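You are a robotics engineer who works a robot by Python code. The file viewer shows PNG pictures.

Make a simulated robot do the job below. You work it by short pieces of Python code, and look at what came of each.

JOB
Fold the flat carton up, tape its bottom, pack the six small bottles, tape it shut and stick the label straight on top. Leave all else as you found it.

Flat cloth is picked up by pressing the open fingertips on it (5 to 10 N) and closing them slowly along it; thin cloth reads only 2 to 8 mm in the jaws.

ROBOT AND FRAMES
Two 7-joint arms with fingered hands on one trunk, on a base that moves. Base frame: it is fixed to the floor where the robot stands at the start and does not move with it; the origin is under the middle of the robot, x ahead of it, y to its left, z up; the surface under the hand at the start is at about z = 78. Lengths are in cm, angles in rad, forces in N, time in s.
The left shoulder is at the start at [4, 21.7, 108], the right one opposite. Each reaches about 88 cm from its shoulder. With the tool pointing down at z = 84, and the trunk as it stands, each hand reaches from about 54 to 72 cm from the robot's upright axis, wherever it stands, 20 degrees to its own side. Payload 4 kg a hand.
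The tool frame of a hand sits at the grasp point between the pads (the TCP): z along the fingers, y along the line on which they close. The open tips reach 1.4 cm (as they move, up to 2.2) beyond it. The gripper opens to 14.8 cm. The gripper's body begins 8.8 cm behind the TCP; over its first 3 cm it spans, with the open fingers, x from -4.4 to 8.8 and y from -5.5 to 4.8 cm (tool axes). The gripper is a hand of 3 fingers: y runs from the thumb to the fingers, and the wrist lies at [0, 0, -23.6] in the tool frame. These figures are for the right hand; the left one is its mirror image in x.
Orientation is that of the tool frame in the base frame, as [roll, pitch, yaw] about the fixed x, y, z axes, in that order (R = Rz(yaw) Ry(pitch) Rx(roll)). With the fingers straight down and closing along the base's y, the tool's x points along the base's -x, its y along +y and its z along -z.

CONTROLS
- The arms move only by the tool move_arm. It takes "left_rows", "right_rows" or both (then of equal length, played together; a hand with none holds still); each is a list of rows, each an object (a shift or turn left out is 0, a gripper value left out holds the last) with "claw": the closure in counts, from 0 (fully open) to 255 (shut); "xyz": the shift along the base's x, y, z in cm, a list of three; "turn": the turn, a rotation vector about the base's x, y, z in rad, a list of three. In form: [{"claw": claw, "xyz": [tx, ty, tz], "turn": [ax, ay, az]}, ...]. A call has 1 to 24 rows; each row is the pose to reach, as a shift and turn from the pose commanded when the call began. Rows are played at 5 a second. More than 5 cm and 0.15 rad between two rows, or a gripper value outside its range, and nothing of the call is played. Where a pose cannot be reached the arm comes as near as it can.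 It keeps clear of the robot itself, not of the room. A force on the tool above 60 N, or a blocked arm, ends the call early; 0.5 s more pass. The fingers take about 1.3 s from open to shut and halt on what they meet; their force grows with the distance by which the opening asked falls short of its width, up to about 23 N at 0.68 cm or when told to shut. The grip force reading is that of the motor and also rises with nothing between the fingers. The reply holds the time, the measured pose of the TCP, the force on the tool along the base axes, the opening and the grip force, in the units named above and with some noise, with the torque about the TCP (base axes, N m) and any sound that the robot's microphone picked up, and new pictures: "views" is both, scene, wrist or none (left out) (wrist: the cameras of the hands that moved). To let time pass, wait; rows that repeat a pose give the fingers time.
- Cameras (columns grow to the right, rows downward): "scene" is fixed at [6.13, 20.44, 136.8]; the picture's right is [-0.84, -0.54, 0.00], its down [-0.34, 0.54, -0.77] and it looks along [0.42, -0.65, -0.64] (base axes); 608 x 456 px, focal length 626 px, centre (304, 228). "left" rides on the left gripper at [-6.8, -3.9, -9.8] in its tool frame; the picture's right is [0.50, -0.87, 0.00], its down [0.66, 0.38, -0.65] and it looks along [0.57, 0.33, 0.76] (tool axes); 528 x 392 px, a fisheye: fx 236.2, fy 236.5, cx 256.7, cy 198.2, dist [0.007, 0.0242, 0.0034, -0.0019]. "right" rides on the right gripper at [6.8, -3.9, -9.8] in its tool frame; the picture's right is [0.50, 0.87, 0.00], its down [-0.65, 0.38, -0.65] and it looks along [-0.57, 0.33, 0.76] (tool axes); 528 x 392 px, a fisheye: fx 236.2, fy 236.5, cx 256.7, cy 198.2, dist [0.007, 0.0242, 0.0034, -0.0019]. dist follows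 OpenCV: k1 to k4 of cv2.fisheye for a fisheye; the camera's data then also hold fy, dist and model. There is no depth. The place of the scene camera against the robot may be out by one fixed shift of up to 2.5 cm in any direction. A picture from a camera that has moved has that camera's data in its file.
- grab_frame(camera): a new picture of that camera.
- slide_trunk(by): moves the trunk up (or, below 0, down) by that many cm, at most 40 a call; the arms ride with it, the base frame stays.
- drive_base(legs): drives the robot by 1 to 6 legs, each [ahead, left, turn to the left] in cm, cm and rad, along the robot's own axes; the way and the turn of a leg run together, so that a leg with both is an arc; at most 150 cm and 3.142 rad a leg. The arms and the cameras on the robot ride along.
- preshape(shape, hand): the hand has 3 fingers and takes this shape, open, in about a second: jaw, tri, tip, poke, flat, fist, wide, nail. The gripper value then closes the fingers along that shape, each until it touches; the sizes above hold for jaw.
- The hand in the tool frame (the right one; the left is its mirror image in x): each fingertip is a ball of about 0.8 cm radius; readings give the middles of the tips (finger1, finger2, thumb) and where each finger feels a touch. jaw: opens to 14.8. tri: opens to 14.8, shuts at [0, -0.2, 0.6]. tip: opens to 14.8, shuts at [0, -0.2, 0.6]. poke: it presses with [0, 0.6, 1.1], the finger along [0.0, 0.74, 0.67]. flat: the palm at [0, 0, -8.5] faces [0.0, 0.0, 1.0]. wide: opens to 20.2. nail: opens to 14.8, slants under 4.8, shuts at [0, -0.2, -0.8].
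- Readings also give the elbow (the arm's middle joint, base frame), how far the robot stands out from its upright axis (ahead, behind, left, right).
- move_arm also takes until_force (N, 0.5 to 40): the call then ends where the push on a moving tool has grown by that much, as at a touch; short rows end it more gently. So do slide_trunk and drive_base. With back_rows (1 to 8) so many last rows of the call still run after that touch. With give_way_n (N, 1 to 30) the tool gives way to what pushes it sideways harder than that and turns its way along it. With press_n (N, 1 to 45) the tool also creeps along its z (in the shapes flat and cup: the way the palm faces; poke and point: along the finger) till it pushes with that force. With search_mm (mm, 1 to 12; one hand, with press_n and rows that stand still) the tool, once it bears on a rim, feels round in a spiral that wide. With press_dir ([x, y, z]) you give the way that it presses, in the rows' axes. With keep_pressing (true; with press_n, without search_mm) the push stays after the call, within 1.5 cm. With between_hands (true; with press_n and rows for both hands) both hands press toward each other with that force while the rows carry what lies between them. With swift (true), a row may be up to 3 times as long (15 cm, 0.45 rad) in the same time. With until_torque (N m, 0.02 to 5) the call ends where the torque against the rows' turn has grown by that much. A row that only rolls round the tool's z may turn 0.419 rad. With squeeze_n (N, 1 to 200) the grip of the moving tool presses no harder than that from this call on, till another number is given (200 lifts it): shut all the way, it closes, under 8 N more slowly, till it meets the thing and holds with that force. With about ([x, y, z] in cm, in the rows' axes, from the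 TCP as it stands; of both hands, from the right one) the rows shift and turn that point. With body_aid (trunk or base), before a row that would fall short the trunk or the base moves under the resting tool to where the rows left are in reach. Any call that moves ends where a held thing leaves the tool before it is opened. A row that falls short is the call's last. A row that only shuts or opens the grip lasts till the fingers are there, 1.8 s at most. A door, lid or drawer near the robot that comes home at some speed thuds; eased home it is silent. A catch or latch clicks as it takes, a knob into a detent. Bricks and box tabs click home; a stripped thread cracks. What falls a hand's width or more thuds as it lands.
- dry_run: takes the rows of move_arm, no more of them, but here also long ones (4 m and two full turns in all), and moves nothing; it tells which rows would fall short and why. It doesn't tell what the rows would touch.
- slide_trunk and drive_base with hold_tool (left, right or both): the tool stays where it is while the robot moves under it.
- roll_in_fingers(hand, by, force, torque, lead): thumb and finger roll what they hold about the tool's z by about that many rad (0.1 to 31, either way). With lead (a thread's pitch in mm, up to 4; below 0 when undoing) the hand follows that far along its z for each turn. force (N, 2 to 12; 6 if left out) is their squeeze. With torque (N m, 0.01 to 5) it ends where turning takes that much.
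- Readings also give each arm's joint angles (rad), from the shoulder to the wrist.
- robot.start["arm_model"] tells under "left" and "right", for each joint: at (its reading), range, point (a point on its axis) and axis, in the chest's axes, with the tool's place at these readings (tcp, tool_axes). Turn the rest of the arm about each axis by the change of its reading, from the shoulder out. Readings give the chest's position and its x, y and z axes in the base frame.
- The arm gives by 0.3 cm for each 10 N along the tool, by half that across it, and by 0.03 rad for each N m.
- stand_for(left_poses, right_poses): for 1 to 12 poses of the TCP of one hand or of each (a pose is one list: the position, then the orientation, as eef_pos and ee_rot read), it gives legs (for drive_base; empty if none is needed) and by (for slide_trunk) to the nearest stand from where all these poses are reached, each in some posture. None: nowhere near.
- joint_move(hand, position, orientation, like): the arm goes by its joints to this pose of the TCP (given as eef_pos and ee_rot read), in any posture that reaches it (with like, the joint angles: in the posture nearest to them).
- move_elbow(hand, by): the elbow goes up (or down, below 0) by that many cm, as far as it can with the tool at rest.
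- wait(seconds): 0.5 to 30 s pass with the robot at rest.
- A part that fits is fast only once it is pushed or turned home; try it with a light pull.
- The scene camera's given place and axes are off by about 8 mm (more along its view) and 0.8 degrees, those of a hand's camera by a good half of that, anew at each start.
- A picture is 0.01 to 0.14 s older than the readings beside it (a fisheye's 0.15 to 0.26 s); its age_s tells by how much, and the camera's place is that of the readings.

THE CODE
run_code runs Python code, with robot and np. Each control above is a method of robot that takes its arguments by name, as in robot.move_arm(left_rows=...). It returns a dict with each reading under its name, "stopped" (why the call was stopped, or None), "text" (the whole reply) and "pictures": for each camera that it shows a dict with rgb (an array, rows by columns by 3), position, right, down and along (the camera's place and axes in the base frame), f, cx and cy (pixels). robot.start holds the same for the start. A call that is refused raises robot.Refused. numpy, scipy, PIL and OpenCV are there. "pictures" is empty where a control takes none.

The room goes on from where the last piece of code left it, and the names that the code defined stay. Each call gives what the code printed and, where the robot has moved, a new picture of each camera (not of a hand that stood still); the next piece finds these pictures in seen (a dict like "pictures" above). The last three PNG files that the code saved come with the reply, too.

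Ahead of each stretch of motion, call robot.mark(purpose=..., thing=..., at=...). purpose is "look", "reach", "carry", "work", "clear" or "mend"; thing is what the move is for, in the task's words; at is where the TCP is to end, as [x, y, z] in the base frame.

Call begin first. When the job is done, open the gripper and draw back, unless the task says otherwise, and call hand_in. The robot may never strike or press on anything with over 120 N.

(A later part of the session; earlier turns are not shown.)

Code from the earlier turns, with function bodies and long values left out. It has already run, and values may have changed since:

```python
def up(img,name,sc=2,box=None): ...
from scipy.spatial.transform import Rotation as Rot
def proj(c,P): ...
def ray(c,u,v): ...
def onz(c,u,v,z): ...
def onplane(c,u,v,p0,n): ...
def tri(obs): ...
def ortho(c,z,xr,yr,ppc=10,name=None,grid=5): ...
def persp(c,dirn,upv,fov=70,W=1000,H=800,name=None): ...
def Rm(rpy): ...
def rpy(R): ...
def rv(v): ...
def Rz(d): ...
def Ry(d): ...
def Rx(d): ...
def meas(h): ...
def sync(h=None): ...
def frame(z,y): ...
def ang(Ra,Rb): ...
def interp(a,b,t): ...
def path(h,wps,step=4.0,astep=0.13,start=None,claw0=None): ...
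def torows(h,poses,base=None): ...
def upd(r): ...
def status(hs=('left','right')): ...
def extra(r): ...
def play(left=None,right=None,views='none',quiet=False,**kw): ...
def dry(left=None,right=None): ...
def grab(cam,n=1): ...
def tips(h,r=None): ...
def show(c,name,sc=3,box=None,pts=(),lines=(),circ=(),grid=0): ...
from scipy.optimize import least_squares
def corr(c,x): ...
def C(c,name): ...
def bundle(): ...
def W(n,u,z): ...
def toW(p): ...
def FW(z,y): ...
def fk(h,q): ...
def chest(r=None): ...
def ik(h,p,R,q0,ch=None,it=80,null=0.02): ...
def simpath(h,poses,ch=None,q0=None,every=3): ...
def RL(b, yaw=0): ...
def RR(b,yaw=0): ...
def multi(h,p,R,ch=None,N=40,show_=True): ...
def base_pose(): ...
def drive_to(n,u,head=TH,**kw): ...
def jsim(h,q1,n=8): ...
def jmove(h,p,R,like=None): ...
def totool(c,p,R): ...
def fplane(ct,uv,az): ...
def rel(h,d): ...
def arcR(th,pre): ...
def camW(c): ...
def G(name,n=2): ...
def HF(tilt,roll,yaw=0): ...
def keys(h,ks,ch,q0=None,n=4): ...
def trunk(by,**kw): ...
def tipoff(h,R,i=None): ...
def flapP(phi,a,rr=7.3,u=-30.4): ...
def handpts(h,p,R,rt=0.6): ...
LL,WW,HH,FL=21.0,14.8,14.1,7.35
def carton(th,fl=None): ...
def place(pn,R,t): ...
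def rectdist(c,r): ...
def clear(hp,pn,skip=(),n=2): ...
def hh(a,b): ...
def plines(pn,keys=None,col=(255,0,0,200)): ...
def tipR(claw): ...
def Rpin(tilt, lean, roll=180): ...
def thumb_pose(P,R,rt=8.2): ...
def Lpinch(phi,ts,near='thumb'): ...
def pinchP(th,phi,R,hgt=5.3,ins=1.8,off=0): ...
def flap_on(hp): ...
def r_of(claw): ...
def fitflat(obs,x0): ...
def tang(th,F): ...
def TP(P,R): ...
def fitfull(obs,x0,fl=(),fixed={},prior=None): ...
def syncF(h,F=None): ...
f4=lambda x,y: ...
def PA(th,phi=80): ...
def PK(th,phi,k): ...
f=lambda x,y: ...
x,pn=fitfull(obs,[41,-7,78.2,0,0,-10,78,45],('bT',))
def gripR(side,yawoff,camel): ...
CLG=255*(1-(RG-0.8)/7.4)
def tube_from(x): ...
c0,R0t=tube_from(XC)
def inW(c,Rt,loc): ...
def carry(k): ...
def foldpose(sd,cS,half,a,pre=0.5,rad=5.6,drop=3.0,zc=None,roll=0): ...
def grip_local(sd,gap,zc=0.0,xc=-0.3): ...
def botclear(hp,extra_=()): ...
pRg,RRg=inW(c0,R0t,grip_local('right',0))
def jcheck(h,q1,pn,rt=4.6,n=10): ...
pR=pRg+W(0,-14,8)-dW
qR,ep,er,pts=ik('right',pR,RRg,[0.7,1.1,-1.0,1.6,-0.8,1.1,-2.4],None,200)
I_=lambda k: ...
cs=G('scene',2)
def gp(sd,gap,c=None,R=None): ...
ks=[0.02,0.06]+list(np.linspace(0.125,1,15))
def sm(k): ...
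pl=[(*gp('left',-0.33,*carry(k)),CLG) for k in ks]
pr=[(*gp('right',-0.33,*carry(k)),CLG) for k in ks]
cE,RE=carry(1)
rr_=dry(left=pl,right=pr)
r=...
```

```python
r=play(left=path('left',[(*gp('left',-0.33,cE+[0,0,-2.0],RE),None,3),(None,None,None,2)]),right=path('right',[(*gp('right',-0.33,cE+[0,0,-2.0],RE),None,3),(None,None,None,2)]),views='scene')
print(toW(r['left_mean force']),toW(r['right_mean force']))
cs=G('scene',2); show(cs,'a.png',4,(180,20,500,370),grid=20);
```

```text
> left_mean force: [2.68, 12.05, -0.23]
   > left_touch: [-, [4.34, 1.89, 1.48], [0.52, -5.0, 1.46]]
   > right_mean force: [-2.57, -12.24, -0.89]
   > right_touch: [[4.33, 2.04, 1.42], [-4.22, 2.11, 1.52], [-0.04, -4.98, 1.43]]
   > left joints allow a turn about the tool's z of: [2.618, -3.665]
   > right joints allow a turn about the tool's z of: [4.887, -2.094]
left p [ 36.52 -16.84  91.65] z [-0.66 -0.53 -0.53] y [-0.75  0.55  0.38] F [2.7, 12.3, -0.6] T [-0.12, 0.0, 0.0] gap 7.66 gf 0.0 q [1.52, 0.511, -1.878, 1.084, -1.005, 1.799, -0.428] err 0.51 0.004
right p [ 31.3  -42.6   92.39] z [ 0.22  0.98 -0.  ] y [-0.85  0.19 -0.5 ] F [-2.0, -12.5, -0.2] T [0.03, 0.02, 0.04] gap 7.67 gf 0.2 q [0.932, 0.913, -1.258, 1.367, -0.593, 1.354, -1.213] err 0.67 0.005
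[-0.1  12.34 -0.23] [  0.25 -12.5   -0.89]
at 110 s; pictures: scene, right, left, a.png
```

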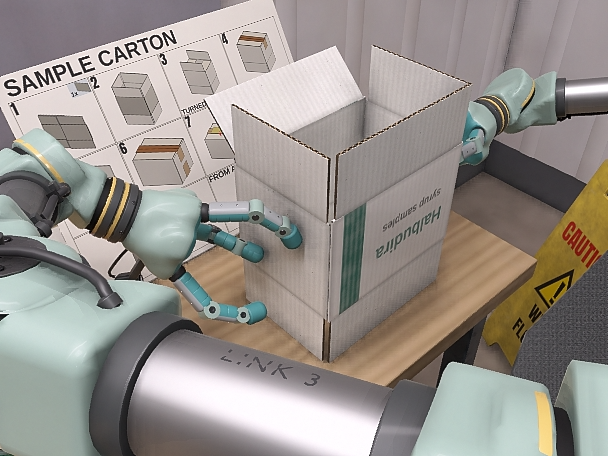

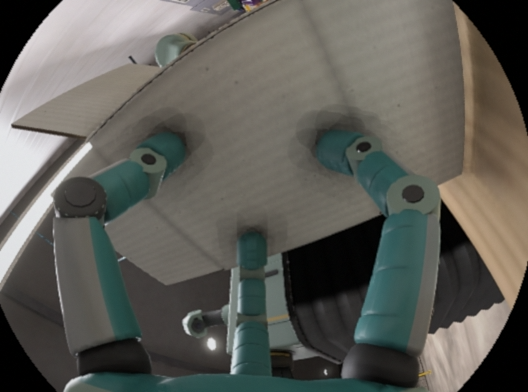

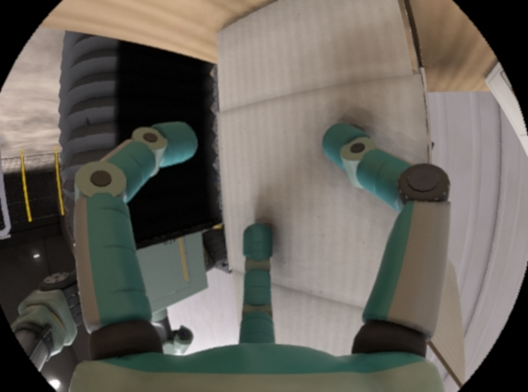

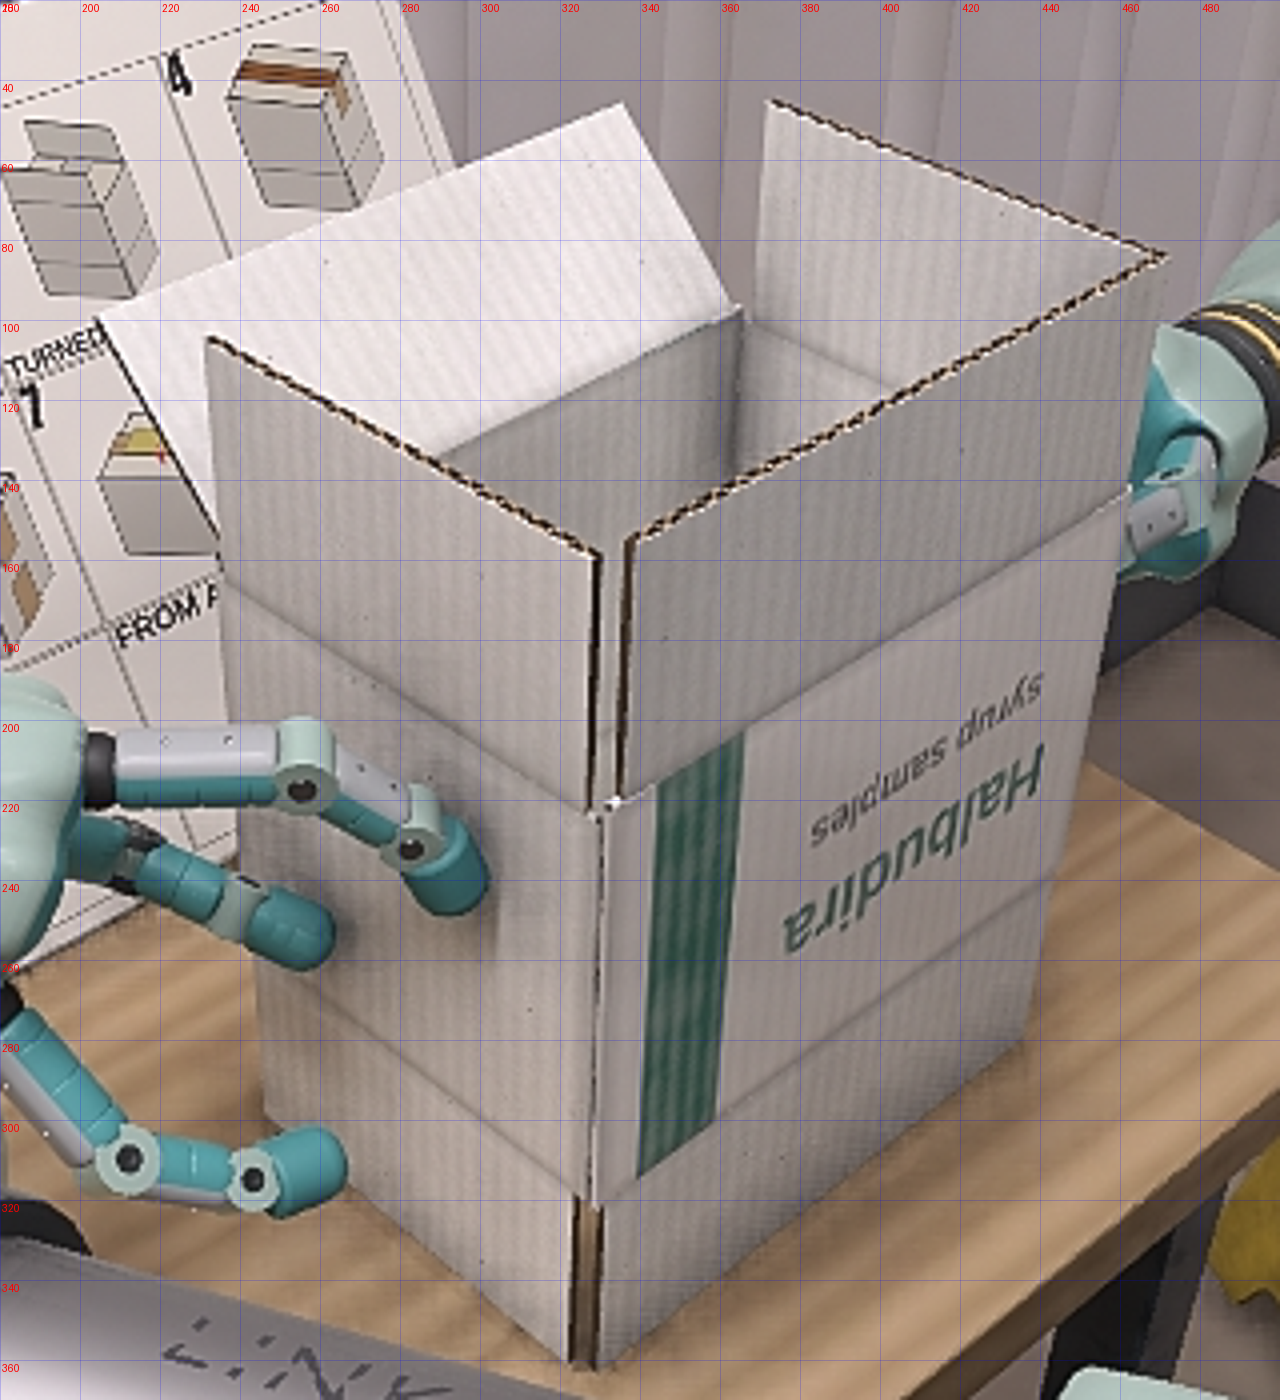

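```python
def centred(th,fl):
    pn=carton(th,fl); c=np.mean([pn[k].mean(0) for k in 'GRTL'],0); return {k:v-c for k,v in pn.items()}
def fitC(obs,x0,Rb,fl=(),fixed={},prior=None,ret=False):
    def mk(x): return place(centred(x[6],{**fixed,**dict(zip(fl,x[7:]))}),Rot.from_euler('xyz',x[3:6],degrees=True).as_matrix()@Rb,x[:3])
    def res(x):
        pn=mk(x); o=[proj(c,pn[k][i])-[u,v] for c,k,i,u,v in obs]
        if prior: o.append(np.atleast_1d(prior(x,pn)))
        return np.concatenate(o)
    o=least_squares(res,np.array(x0,float),loss='soft_l1',f_scale=2); print(o.x,'res',o.fun.round(1)); return o.x,mk(o.x)
f=lambda x,y:(180+x/4,20+y/4)
obs=[(cs,'bT',3,*f(622,101)),(cs,'bT',2,*f(97,318)),(cs,'bR',2,*f(770,101)),(cs,'bG',2,*f(1166,256)),(cs,'bG',3,*f(630,540)),(cs,'bL',2,*f(597,555)),(cs,'bL',3,*f(209,339)),(cs,'G',0,*f(612,803)),(cs,'T',0,*f(738,306)),(cs,'tG',3,*f(599,1370)),(cs,'tG',2,*f(1025,1042)),(cs,'tL',3,*f(264,1112)),(cs,'G',3,*f(600,1203))]
x,pn=fitC(obs,[40,-22,92.5,0,0,0,90,46],Ry(90),('bT',))
print(pn['tG'],pn['tT'],pn['L'])
print(toW(tips('left')),toW(tips('right')))
```

```text
[ 40.57 -22.44  92.03  -0.14   0.48  -0.73  90.74  43.38] res [ 0.8  1.  -0.1 -0.  -2.3 -0.1  0.5 -0.7 -0.6  0.6  3.3 -0.4 -0.8 -1.5 -0.5  0.7  0.5  1.3 -0.6 -0.1 -0.1 -1.3  1.7 -0.  -0.9  0.5]
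[[ 33.24 -12.23  85.02]
 [ 32.98 -32.69  85.07]
 [ 32.92 -32.71  77.72]
 [ 33.18 -12.25  77.67]] [[ 47.78 -32.69  84.95]
 [ 48.04 -12.23  84.9 ]
 [ 47.98 -12.25  77.55]
 [ 47.72 -32.71  77.6 ]] [[ 48.16 -11.93  98.7 ]
 [ 33.36 -11.93  98.82]
 [ 33.25 -11.96  85.32]
 [ 48.05 -11.96  85.2 ]]
[[ 36.94  -5.26  89.25]
 [ 37.29 -10.28  95.24]
 [ 43.01 -10.31  89.62]] [[ 40.14 -33.81  87.84]
 [ 36.1  -33.8   94.69]
 [ 44.12 -33.87  94.74]]
at 110 s; pictures: none, as the robot has not moved
```

```python
cS=np.array([40.2,-22.06,92.45]); ZC=99.2; HALF=10.6
def FP_(sd,a,pre=0.25,out=0):
    p,R,cl=foldpose(sd,cS,HALF,a,pre=pre,rad=5.6,drop=4.3,zc=ZC); sg=1 if sd=='left' else -1
    return (p+W(0,sg*out,0),R,cl)
def stand(fl,th=90,c=None,yaw=0): return place(centred(th,fl),Rz(yaw)@Ry(90),cS if c is None else c)
PLs={}
for sd in ('left','right'):
    sg=1 if sd=='left' else -1; f0=FP_(sd,0,pre=-0.1,out=3.5)
    a=gp(sd,0.3,cE+[0,0,-2.15],RE); b=gp(sd,3.0,cE+[0,0,-1.5],RE)
    mid=interp(b,f0,0.5); 
    PLs[sd]=path(sd,[(*a,None,2),(*b,None,1),(mid[0]+W(0,sg*1.5,0),mid[1],(CLG+f0[2])/2,8),(*f0,8)])
    print(sd,len(PLs[sd]),[clear(handpts(sd,q[0],q[1],r_of(q[2])),stand({'bT':44}),(),1)[0][0] for q in PLs[sd]],min(botclear(handpts(sd,q[0],q[1],r_of(q[2]))) for q in PLs[sd]))
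for a in (0,30,60,90,115,140):
    l,r_=FP_('left',a),FP_('right',a); hl=handpts('left',l[0],l[1],r_of(l[2])); hr=handpts('right',r_[0],r_[1],r_of(r_[2]))
    print(a,round(l[2]),toW(l[1][:,2]),hh(hl,hr),clear(hl,stand({'bT':44,'bL':-a,'bR':-a}),(),4))
dry(left=PLs['left']+[FP_('left',a) for a in (0,30,60,90,115,140)],right=PLs['right']+[FP_('right',a) for a in (0,30,60,90,115,140)]);
```

```text
left 19 [-0.0, 0.3, 3.0, 3.0, 2.9, 2.9, 3.0, 3.0, 3.1, 3.3, 3.5, 3.4, 3.3, 3.2, 3.2, 3.2, 3.3, 3.4, 3.6] (3.6, 'body', 'y1')
right 19 [-0.1, 0.2, 2.9, 3.1, 3.4, 3.6, 3.8, 4.0, 4.3, 4.5, 4.7, 4.6, 4.4, 4.3, 4.1, 4.0, 3.8, 3.7, 3.5] (42.1, 'th2', 'p1')
0 55 [-0.   -1.    0.03] (20.9, 'fa2', 'fb2') [(-0.2, 'fa2', 'L'), (0.1, 'th2', 'bL'), (0.8, 'fa2', 'G'), (0.8, 'fb2', 'T')]
30 52 [ 0.   -0.96 -0.27] (15.5, 'th2', 'th2') [(-0.2, 'fa2', 'L'), (0.0, 'th2', 'bL'), (0.7, 'fa2', 'G'), (0.7, 'fb2', 'T')]
60 64 [ 0.   -0.84 -0.54] (10.7, 'th2', 'th2') [(-0.2, 'fa2', 'L'), (0.0, 'th2', 'bL'), (1.0, 'fa2', 'G'), (1.0, 'fb2', 'T')]
90 91 [ 0.   -0.64 -0.77] (8.1, 'th2', 'th2') [(-0.2, 'fa2', 'L'), (-0.1, 'th2', 'bL'), (1.6, 'fa2', 'G'), (1.6, 'fb2', 'T')]
115 123 [-0.   -0.42 -0.91] (8.3, 'th2', 'th2') [(-0.2, 'fa2', 'L'), (-0.1, 'th2', 'bL'), (2.4, 'fa2', 'G'), (2.4, 'fb2', 'T')]
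140 162 [-0.   -0.13 -0.99] (7.9, 'th0', 'th0') [(-0.2, 'fa2', 'L'), (-0.1, 'th2', 'bL'), (2.5, 'fa0', 'G'), (2.5, 'fb0', 'T')]
every row is in reach
left fingertips at the last pose, as now bent (base frame): [[40.7, -19.9, 94.8], [33.0, -18.0, 94.8], [35.4, -25.6, 95.7]]
right fingertips at the last pose, as now bent (base frame): [[35.3, -43.2, 94.8], [27.6, -41.4, 94.8], [33.0, -35.6, 95.7]]
at 110 s; pictures: scene
```

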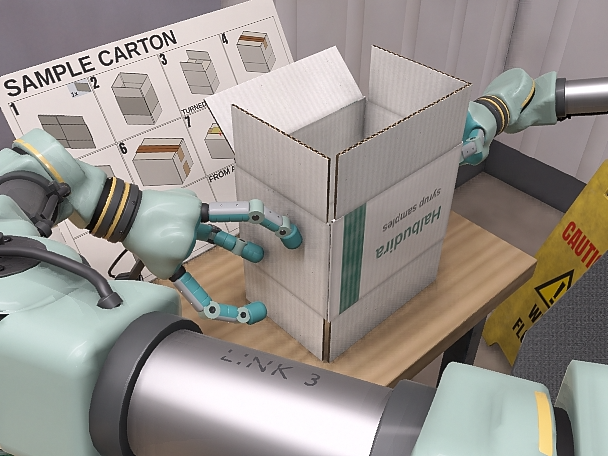

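```python
for sd in ('left','right'):
    sg=1 if sd=='left' else -1; f0=FP_(sd,12,pre=-0.1,out=3.5)
    a=gp(sd,0.3,cE+[0,0,-2.15],RE); b=gp(sd,3.0,cE+[0,0,-1.5],RE); mid=interp(b,f0,0.5)
    PLs[sd]=path(sd,[(*a,None,2),(*b,None,1),(mid[0]+W(0,sg*1.0,0.5),mid[1],(CLG+f0[2])/2,7),(*f0,7)])
robot.mark(purpose='reach',thing='short bottom flaps',at=PLs['right'][-1][0].tolist())
r=play(left=PLs['left'],right=PLs['right'],views='both'); sync()
cs=G('scene',2); show(cs,'a.png',4,(180,20,500,370),grid=20);
```

```text
> left joints allow a turn about the tool's z of: [1.396, -5.76]
   > right joints allow a turn about the tool's z of: [5.585, -1.047]
left p [ 37.82 -15.38  98.34] z [-0.22 -0.97 -0.13] y [ 0.03  0.13 -0.99] F [0.2, 0.0, 0.6] T [0.0, 0.0, 0.02] gap 11.86 gf 0.0 q [1.065, 0.911, -1.225, 1.592, -0.721, 1.096, -1.847] err 0.20 0.003
right p [ 30.53 -45.58  98.4 ] z [ 0.22  0.97 -0.12] y [-0.03 -0.12 -0.99] F [1.1, -0.1, 0.4] T [-0.03, -0.03, 0.01] gap 11.68 gf 0.0 q [0.976, 1.002, -1.079, 1.463, -0.808, 1.386, -1.977] err 0.23 0.004
at 114 s; pictures: scene, right, left, a.png
```

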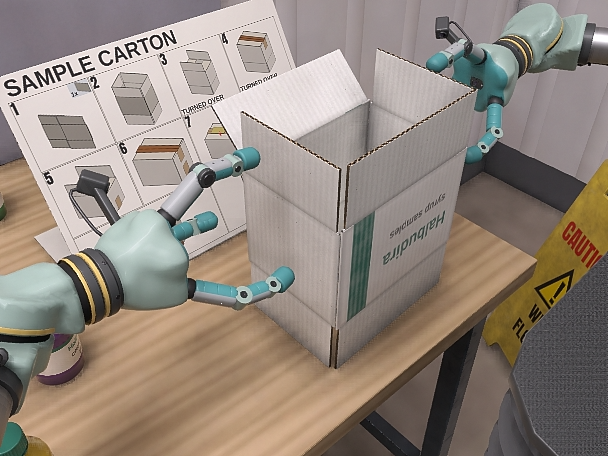

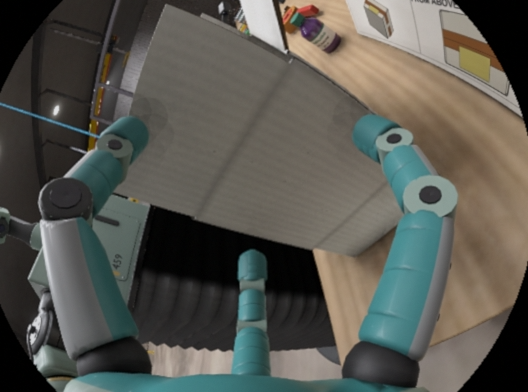

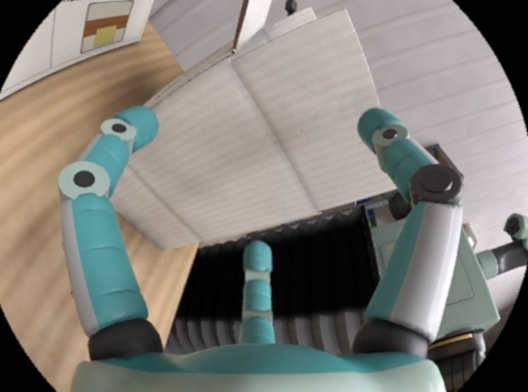

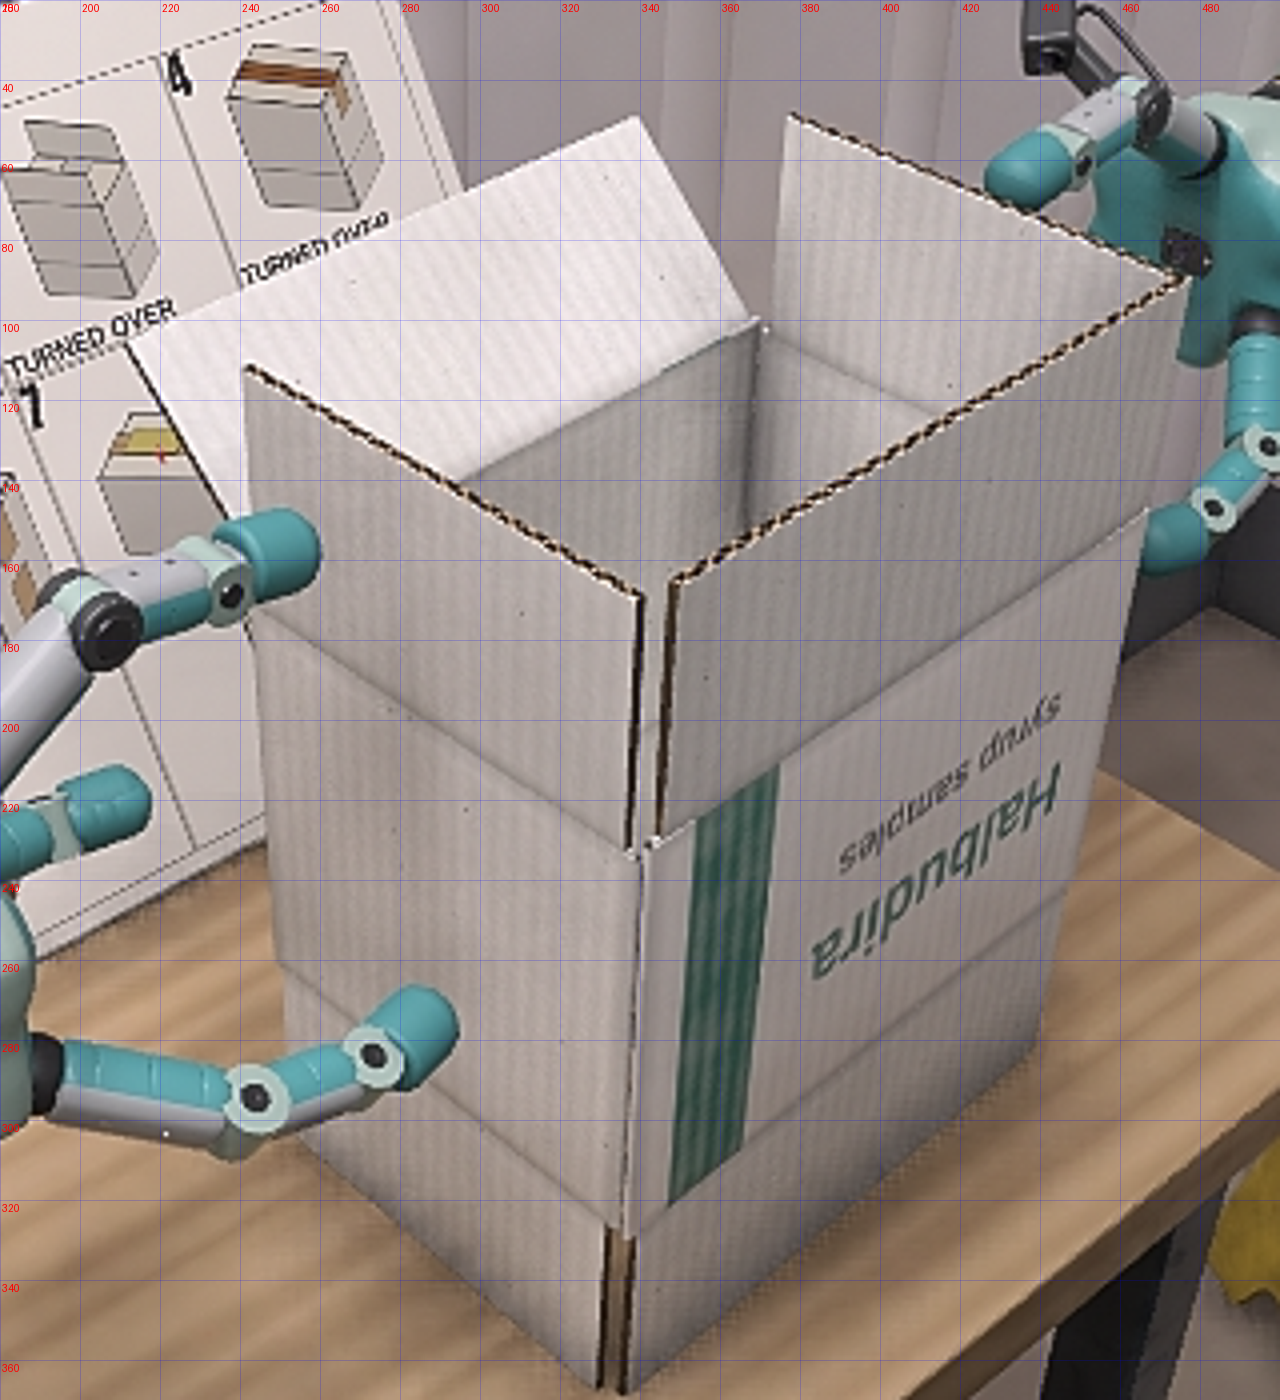

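```python
obs=[(cs,'bT',3,*f(637,115)),(cs,'bT',2,*f(126,344)),(cs,'bR',2,*f(790,114)),(cs,'bG',2,*f(1190,278)),(cs,'bG',3,*f(674,582)),(cs,'bL',2,*f(640,597)),(cs,'bL',3,*f(248,367)),(cs,'G',0,*f(650,843)),(cs,'T',0,*f(757,319)),(cs,'tG',3,*f(625,1395)),(cs,'tG',2,*f(1037,1045)),(cs,'G',3,*f(628,1235))]
x1,pn=fitC(obs,x,Ry(90),('bT',))
print(x1-x, pn['L'].mean(0),pn['R'].mean(0))
```

```text
[ 39.76 -22.71  91.65  -0.61  -0.23   0.81  88.5   44.89] res [ 0.8  0.7  0.2  0.4 -1.7 -0.5 -0.2 -0.7 -1.   0.9  3.1 -0.1 -0.5 -1.5 -0.4  0.4  0.8  0.4  0.  -0.3 -0.1  0.3 -0.1 -0.2]
[-0.81 -0.27 -0.39 -0.47 -0.71  1.54 -2.24  1.51] [ 39.61 -12.22  91.53] [ 39.91 -33.21  91.76]
at 114 s; pictures: none, as the robot has not moved
```

```python
def fitdims(obs):
    def res(v):
        global LL,WW,HH,FL
        LL,WW,HH,FL=v[5:9]
        pn=place(centred(v[3],{'bT':v[4]}),Rz(v[2])@Ry(90),np.array([v[0],v[1],78+HH/2+FL]))
        return np.concatenate([proj(c,pn[k][i])-[u,v_] for c,k,i,u,v_ in obs])
    o=least_squares(res,[39.3,-22.2,0,89,45,21,14.8,14.1,7.35],loss='soft_l1'); res(o.x); print(o.x,o.fun.round(1)); return o.x
v=fitdims(obs)
tp=np.vstack([tips('left'),tips('right')]); print(proj(cs,toW(tp)))
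```

```text
[ 39.45 -22.3    1.36  87.74  44.63  21.05  14.81  13.82   7.22] [ 1.   1.2  0.2  0.3 -1.8 -0.1 -0.1 -0.6 -0.2  0.6  3.8 -0.4 -0.4 -1.9 -0.   0.2  0.5  0.3 -0.4  0.2 -0.2 -0.2 -0.3 -0.1]
[[210.87 220.48]
 [284.75 273.73]
 [251.29 157.77]
 [397.11 119.77]
 [471.2  153.62]
 [437.93  65.72]]
at 114 s; pictures: none, as the robot has not moved
```

```python
LL,WW,HH,FL=21.05,14.8,13.85,7.25
cS=np.array([39.4,-22.2,78+HH/2+FL]); ZC=78+FL+HH-0.3; YAW=1.3
def FP_(sd,a,pre=0.25,out=0,half=HALF,rad=5.6,drop=4.3):
    p,R,cl=foldpose(sd,cS,half,a,pre=pre,rad=rad,drop=drop,zc=ZC); sg=1 if sd=='left' else -1
    p=p+W(0,sg*out,0); c=W(*cS); return (c+Rz(YAW)@(p-c),Rz(YAW)@R,cl)
seq=lambda sd:[FP_(sd,4,-0.1,2.0),FP_(sd,0,-0.1,0.8),FP_(sd,-2,-0.1,0.2),FP_(sd,-2,0.1),FP_(sd,-2,0.25),FP_(sd,0,0.25),FP_(sd,0,0.25)]
robot.mark(purpose='work',thing='fold the short bottom flaps',at=FP_('right',90)[0].tolist())
r=play(left=seq('left'),right=seq('right')); print(toW(r['left_mean force']),toW(r['right_mean force']))
```

```text
> left_touch: [[-5.78, 3.77, 1.41], [5.92, 3.88, 1.41], -]
   > right_touch: [[5.92, 3.88, 1.42], [-5.89, 3.91, 1.36], -]
   > left joints allow a turn about the tool's z of: [1.396, -5.934]
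   > right joints allow a turn about the tool's z of: [5.934, -1.047]
left p [ 35.88 -18.57  97.67] z [-0.2  -0.98  0.02] y [-0.01 -0.02 -1.  ] F [-0.1, 5.4, 1.5] T [0.2, -0.05, -0.15] gap 11.57 gf 0.1 q [0.908, 0.852, -1.133, 1.639, -0.607, 0.991, -1.934] err 0.15 0.005
right p [ 31.01 -42.7   97.6 ] z [0.21 0.98 0.02] y [ 0.    0.02 -1.  ] F [-0.9, -5.5, -0.1] T [-0.22, 0.15, 0.08] gap 11.55 gf 0.0 q [0.895, 0.927, -1.063, 1.442, -0.698, 1.37, -2.087] err 0.42 0.008
Traceback (most recent call last):
  File "code80", line 9, in <module>
    r=play(left=seq('left'),right=seq('right')); print(toW(r['left_mean force']),toW(r['right_mean force']))
                                                           ~^^^^^^^^^^^^^^^^^^^
KeyError: 'left_mean force'
at 116 s; pictures: scene, right, left
```

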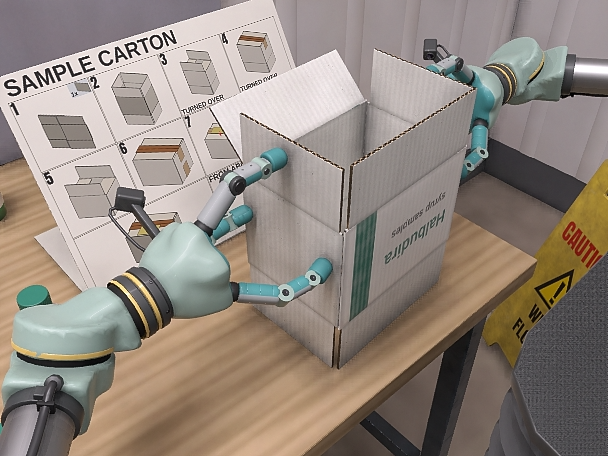

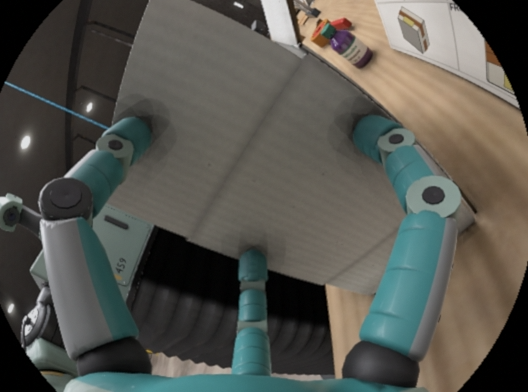

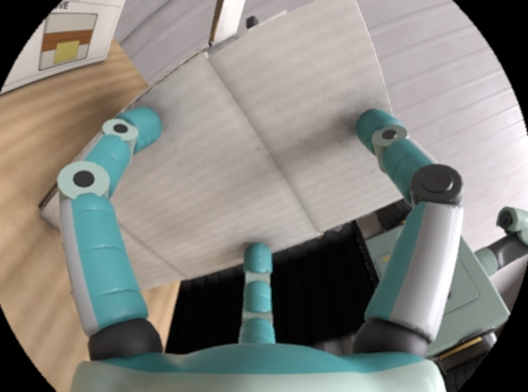

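```python
def FQ(sd,a): return FP_(sd,a,0.38,drop=4.3-0.6*a/140)
A=[8,17,27,38,49,60,71,82,90,90,90]
r=play(left=[FQ('left',a) for a in A],right=[FQ('right',a) for a in A],views='both'); print(toW(r['left_mean force']),toW(r['right_mean force']))
cs=G('scene',2); show(cs,'a.png',4,(180,0,520,370),grid=20);
```

```text
> left_mean force: [1.31, 5.29, 2.68]
   > left_touch: [[-4.97, 2.7, 1.6], [4.94, 2.66, 1.55], [-0.02, -4.98, 1.04]]
   > right_mean force: [-0.95, -5.22, 2.74]
   > right_touch: [[4.94, 2.6, 1.47], [-5.05, 2.7, 1.52], [0.01, -4.96, 1.12]]
   > left joints allow a turn about the tool's z of: [2.094, -4.538]
   > right joints allow a turn about the tool's z of: [4.189, -1.745]
left p [ 35.18 -21.18  97.02] z [-0.12 -0.61 -0.78] y [ 0.16  0.77 -0.62] F [0.9, 6.5, 3.6] T [0.11, -0.01, 0.02] gap 9.48 gf 5.4 q [1.747, 0.705, -1.82, 1.84, -1.365, 0.951, -0.864] err 0.16 0.005
right p [ 31.61 -40.27  96.96] z [ 0.13  0.61 -0.79] y [-0.16 -0.77 -0.62] F [-0.6, -6.4, 3.4] T [-0.09, 0.02, 0.0] gap 9.43 gf 4.4 q [1.518, 0.883, -1.48, 1.758, -1.51, 1.339, -1.189] err 0.45 0.002
[0.09 5.45 2.68] [ 0.25 -5.3   2.74]
at 119 s; pictures: scene, right, left, a.png
```

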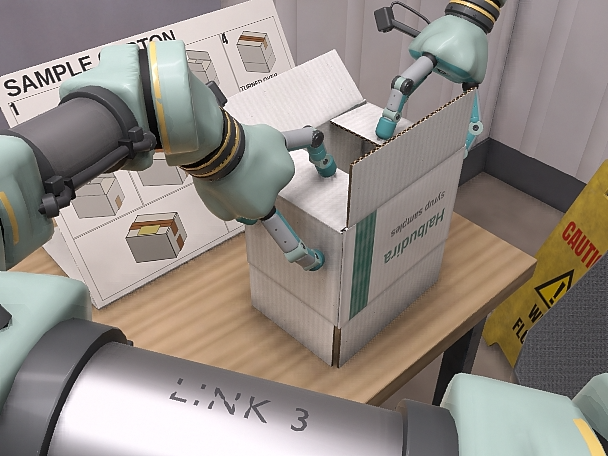

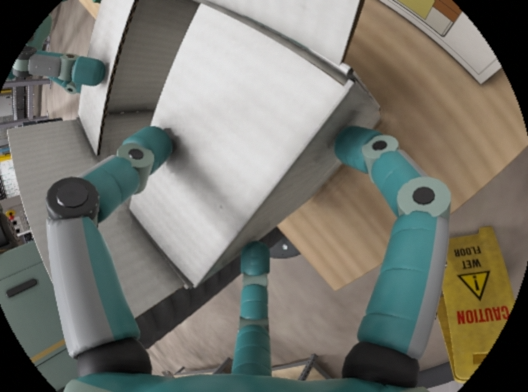

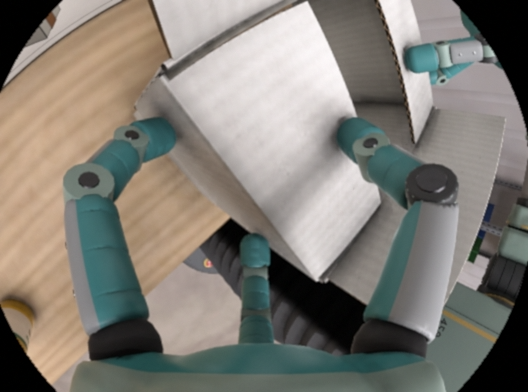

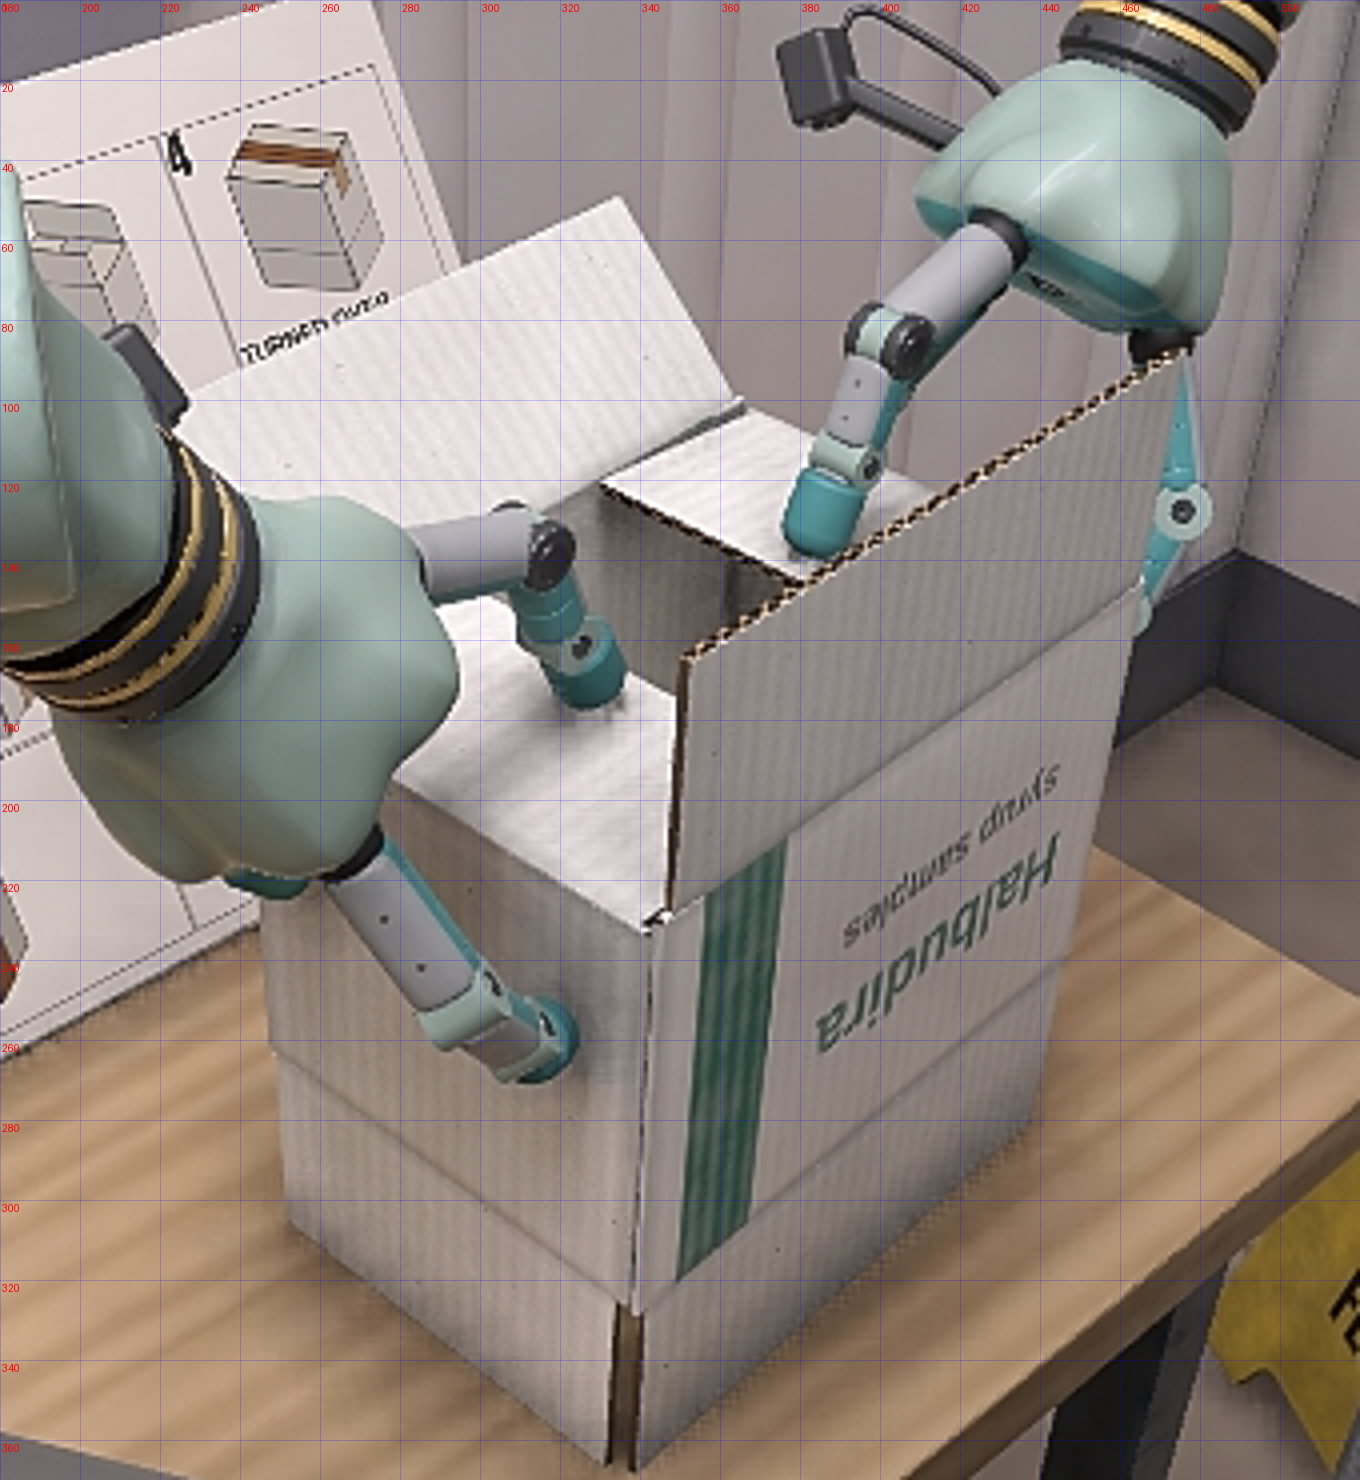

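```python
status()
```

```text
left p [ 35.18 -21.18  97.02] z [-0.12 -0.61 -0.78] y [ 0.16  0.77 -0.62] F [0.9, 6.5, 3.6] T [0.11, -0.01, 0.02] gap 9.48 gf 5.4 q [1.747, 0.705, -1.82, 1.84, -1.365, 0.951, -0.864] err 0.16 0.005
right p [ 31.61 -40.27  96.96] z [ 0.13  0.61 -0.79] y [-0.16 -0.77 -0.62] F [-0.6, -6.4, 3.4] T [-0.09, 0.02, 0.0] gap 9.43 gf 4.4 q [1.518, 0.883, -1.48, 1.758, -1.51, 1.339, -1.189] err 0.45 0.002
at 119 s; pictures: none, as the robot has not moved
```

```python
cs=G('scene'); cl=G('left'); cr=G('right')
show(cs,'s.png',sc=2); show(cl,'l.png',sc=2); show(cr,'r.png',sc=2)
print(cS,YAW,ZC,HALF)
```

```text
[ 39.4  -22.2   92.17] 1.3 98.8 10.6
at 119 s; pictures: s.png, l.png, r.png
```

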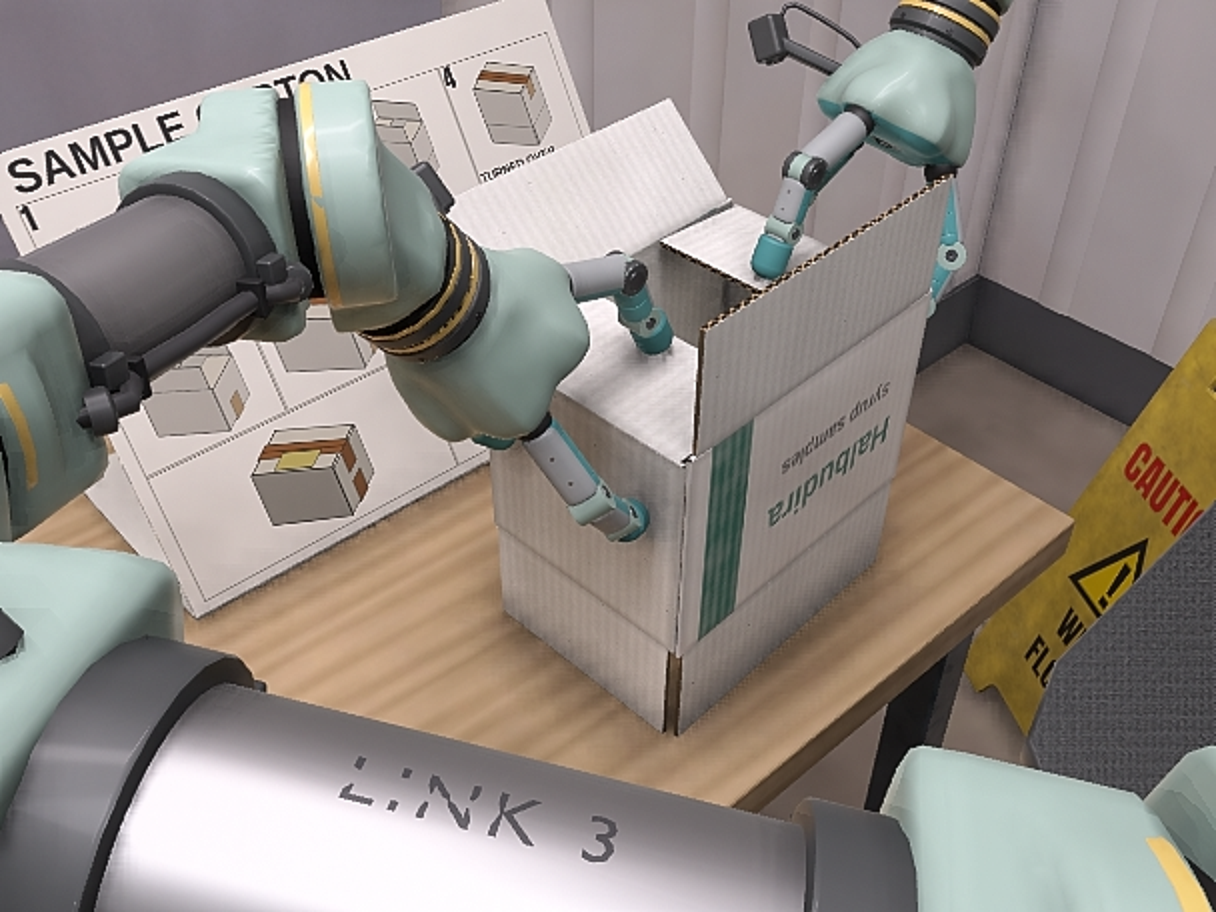

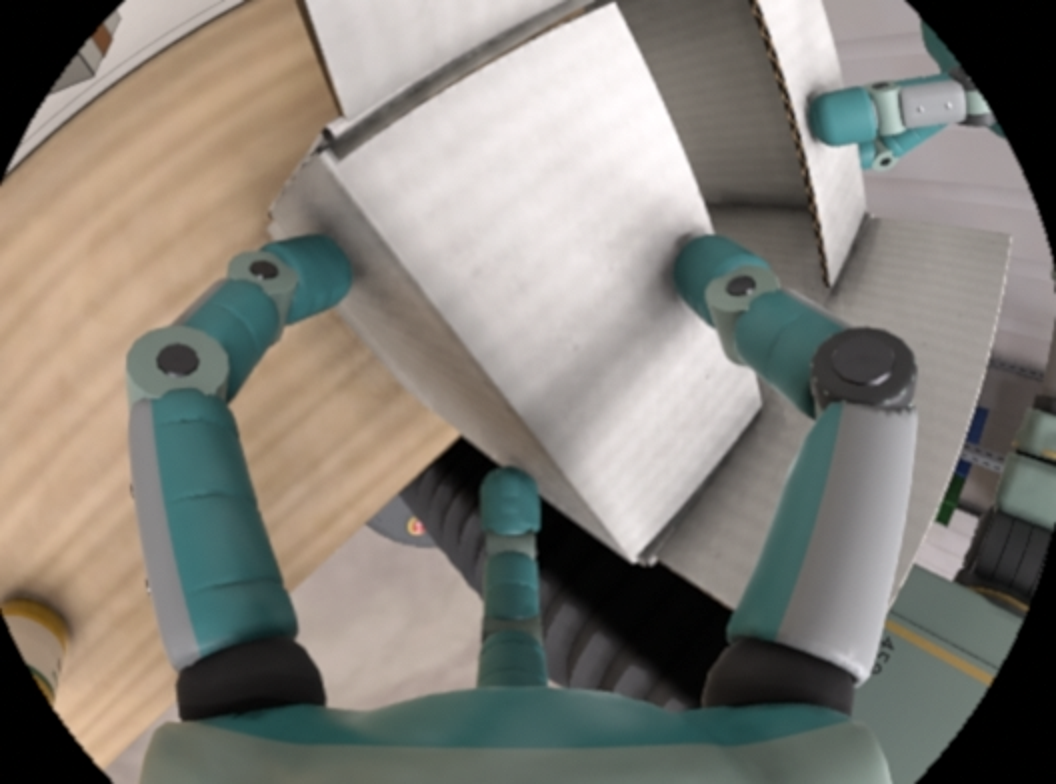

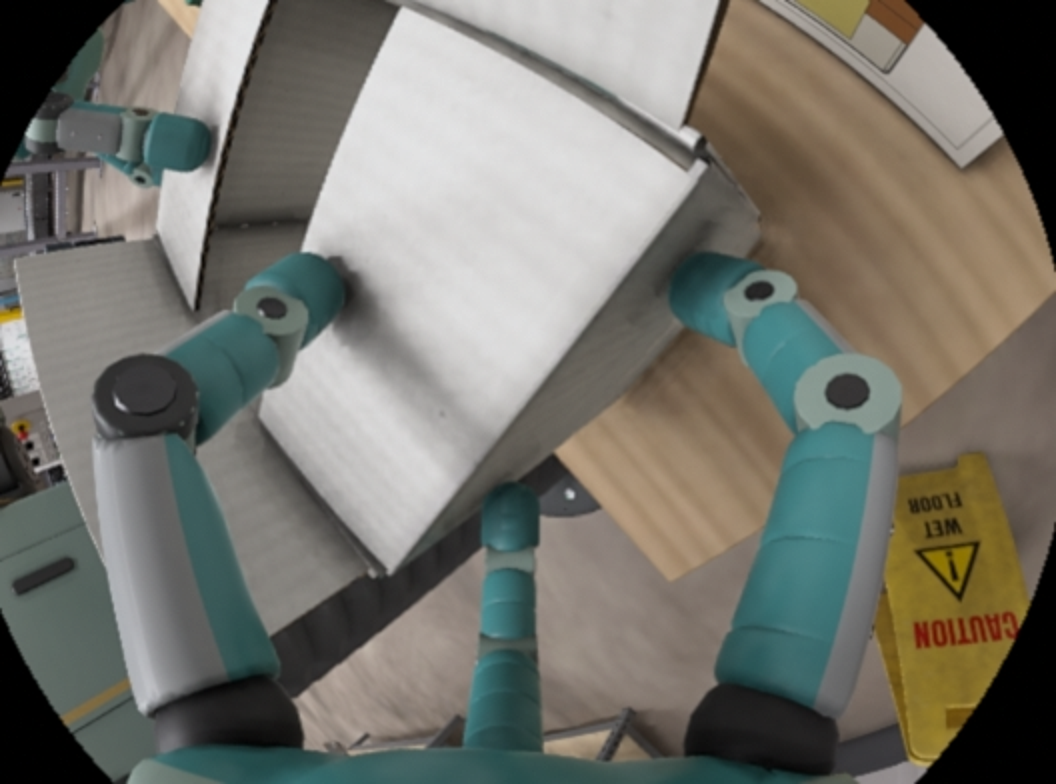

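```python
def r_of(claw): return 0.8+7.4*(1-claw/255)
for a in (90,110,120,130,140,150):
    p,R,cl=FQ('left',a); pn=stand({'bL':-a,'bR':-a,'bT':45},yaw=YAW)
    hp=handpts('left',p,R,r_of(cl))
    o=sorted([(round(float(rectdist(c,r)-rr-0.15),1),nm,k) for c,rr,nm in hp for k,r in pn.items()])[:6]
    print(a,round(cl),o)
robot.mark(purpose='work',thing='fold the short bottom flaps',at=[float(x) for x in FQ('left',135)[0]])
play(left=[FQ('left',a) for a in (95,100,105,110,115,115,115)],right=[FQ('right',a) for a in (95,100,105,110,115,115,115)])
```

```text
90 99 [(-0.4, 'fa2', 'L'), (-0.4, 'fb2', 'L'), (-0.1, 'th2', 'bL'), (0.2, 'fa2', 'L'), (0.2, 'fb2', 'L'), (0.7, 'fa2', 'L')]
110 123 [(-0.4, 'fa2', 'L'), (-0.4, 'fb2', 'L'), (-0.1, 'th2', 'bL'), (0.1, 'fa2', 'L'), (0.1, 'fb2', 'L'), (0.5, 'fa2', 'L')]
120 137 [(-0.4, 'fa2', 'L'), (-0.4, 'fb2', 'L'), (-0.1, 'th2', 'bL'), (-0.0, 'fa2', 'L'), (-0.0, 'fb2', 'L'), (0.3, 'fa2', 'L')]
130 151 [(-0.4, 'fa2', 'L'), (-0.4, 'fb2', 'L'), (-0.1, 'fa2', 'L'), (-0.1, 'fb2', 'L'), (-0.1, 'th2', 'bL'), (0.2, 'fa2', 'L')]
140 166 [(-0.4, 'fa2', 'L'), (-0.4, 'fb2', 'L'), (-0.2, 'fa2', 'L'), (-0.2, 'fb2', 'L'), (-0.1, 'th2', 'bL'), (0.0, 'fa2', 'L')]
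150 181 [(-0.4, 'fa2', 'L'), (-0.4, 'fb2', 'L'), (-0.3, 'fa2', 'L'), (-0.3, 'fb2', 'L'), (-0.2, 'fa2', 'L'), (-0.2, 'fb2', 'L')]
   > left_mean force: [0.8, 4.94, 2.33]
   > left_touch: [[-3.68, 1.98, 1.26], [3.8, 2.01, 1.14], [-0.06, -3.75, 1.0]]
   > right_mean force: [-1.01, -5.58, 2.87]
   > right_touch: [[3.83, 1.98, 1.28], [-3.81, 2.02, 1.2], [0.1, -3.67, 1.01]]
   > left joints allow a turn about the tool's z of: [2.269, -4.189]
   > right joints allow a turn about the tool's z of: [4.538, -1.92]
left p [ 35.15 -21.36  96.3 ] z [-0.07 -0.35 -0.93] y [ 0.19  0.91 -0.36] F [0.9, 6.0, 3.3] T [0.07, 0.0, -0.02] gap 7.07 gf 1.9 q [1.916, 0.517, -1.979, 1.798, -1.464, 1.103, -0.737] err 0.19 0.002
right p [ 31.64 -39.92  96.26] z [ 0.07  0.35 -0.93] y [-0.19 -0.91 -0.36] F [-1.1, -5.2, 2.6] T [-0.12, 0.06, -0.04] gap 6.99 gf 2.7 q [1.686, 0.756, -1.644, 1.785, -1.717, 1.484, -1.028] err 0.27 0.003
at 121 s; pictures: scene, right, left
```

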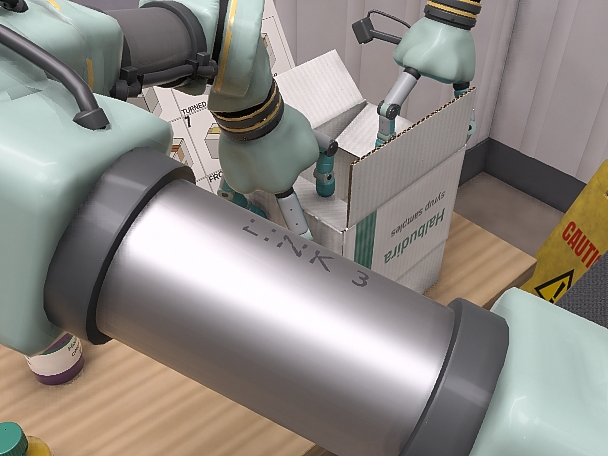

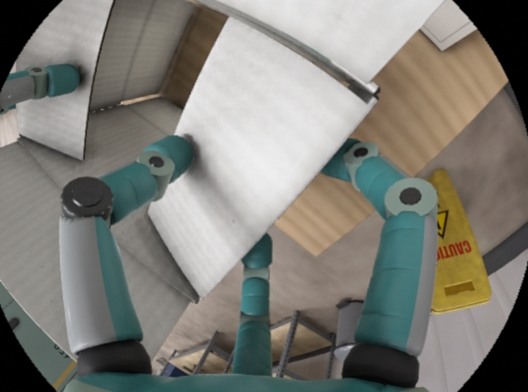

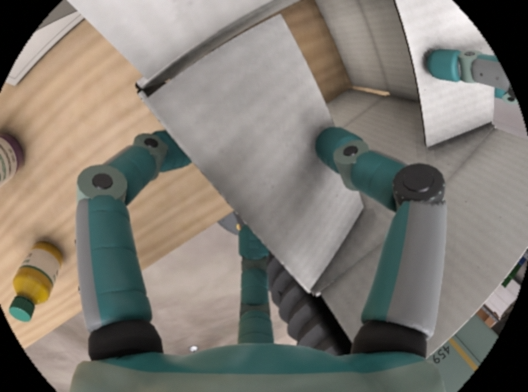

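```python
A=(119,123,127,131,135,138,138,138)
play(left=[FQ('left',a) for a in A],right=[FQ('right',a) for a in A])
```

```text
> left_mean force: [0.67, 3.73, 0.82]
   > left_touch: [[-2.51, 1.18, 0.49], [2.58, 1.19, 0.46], [-0.04, -2.45, 0.83]]
   > right_mean force: [-0.16, -3.93, 1.02]
   > right_touch: [[2.96, 1.3, 0.6], [-2.76, 1.32, 0.61], [-0.01, -2.78, 0.85]]
   > left joints allow a turn about the tool's z of: [2.269, -3.84]
   > right joints allow a turn about the tool's z of: [4.538, -2.094]
left p [ 35.25 -21.14  95.64] z [-0.01 -0.05 -1.  ] y [ 0.2   0.98 -0.05] F [1.0, 4.6, -0.1] T [-0.01, -0.03, -0.02] gap 5.03 gf 3.3 q [2.012, 0.295, -2.096, 1.71, -1.524, 1.309, -0.709] err 0.16 0.003
right p [ 31.49 -40.12  95.61] z [ 0.    0.04 -1.  ] y [-0.2  -0.98 -0.04] F [-0.4, -4.6, 1.0] T [0.02, 0.0, 0.0] gap 5.39 gf 5.4 q [1.819, 0.576, -1.808, 1.77, -1.874, 1.67, -0.942] err 0.31 0.006
at 123 s; pictures: scene, right, left
```

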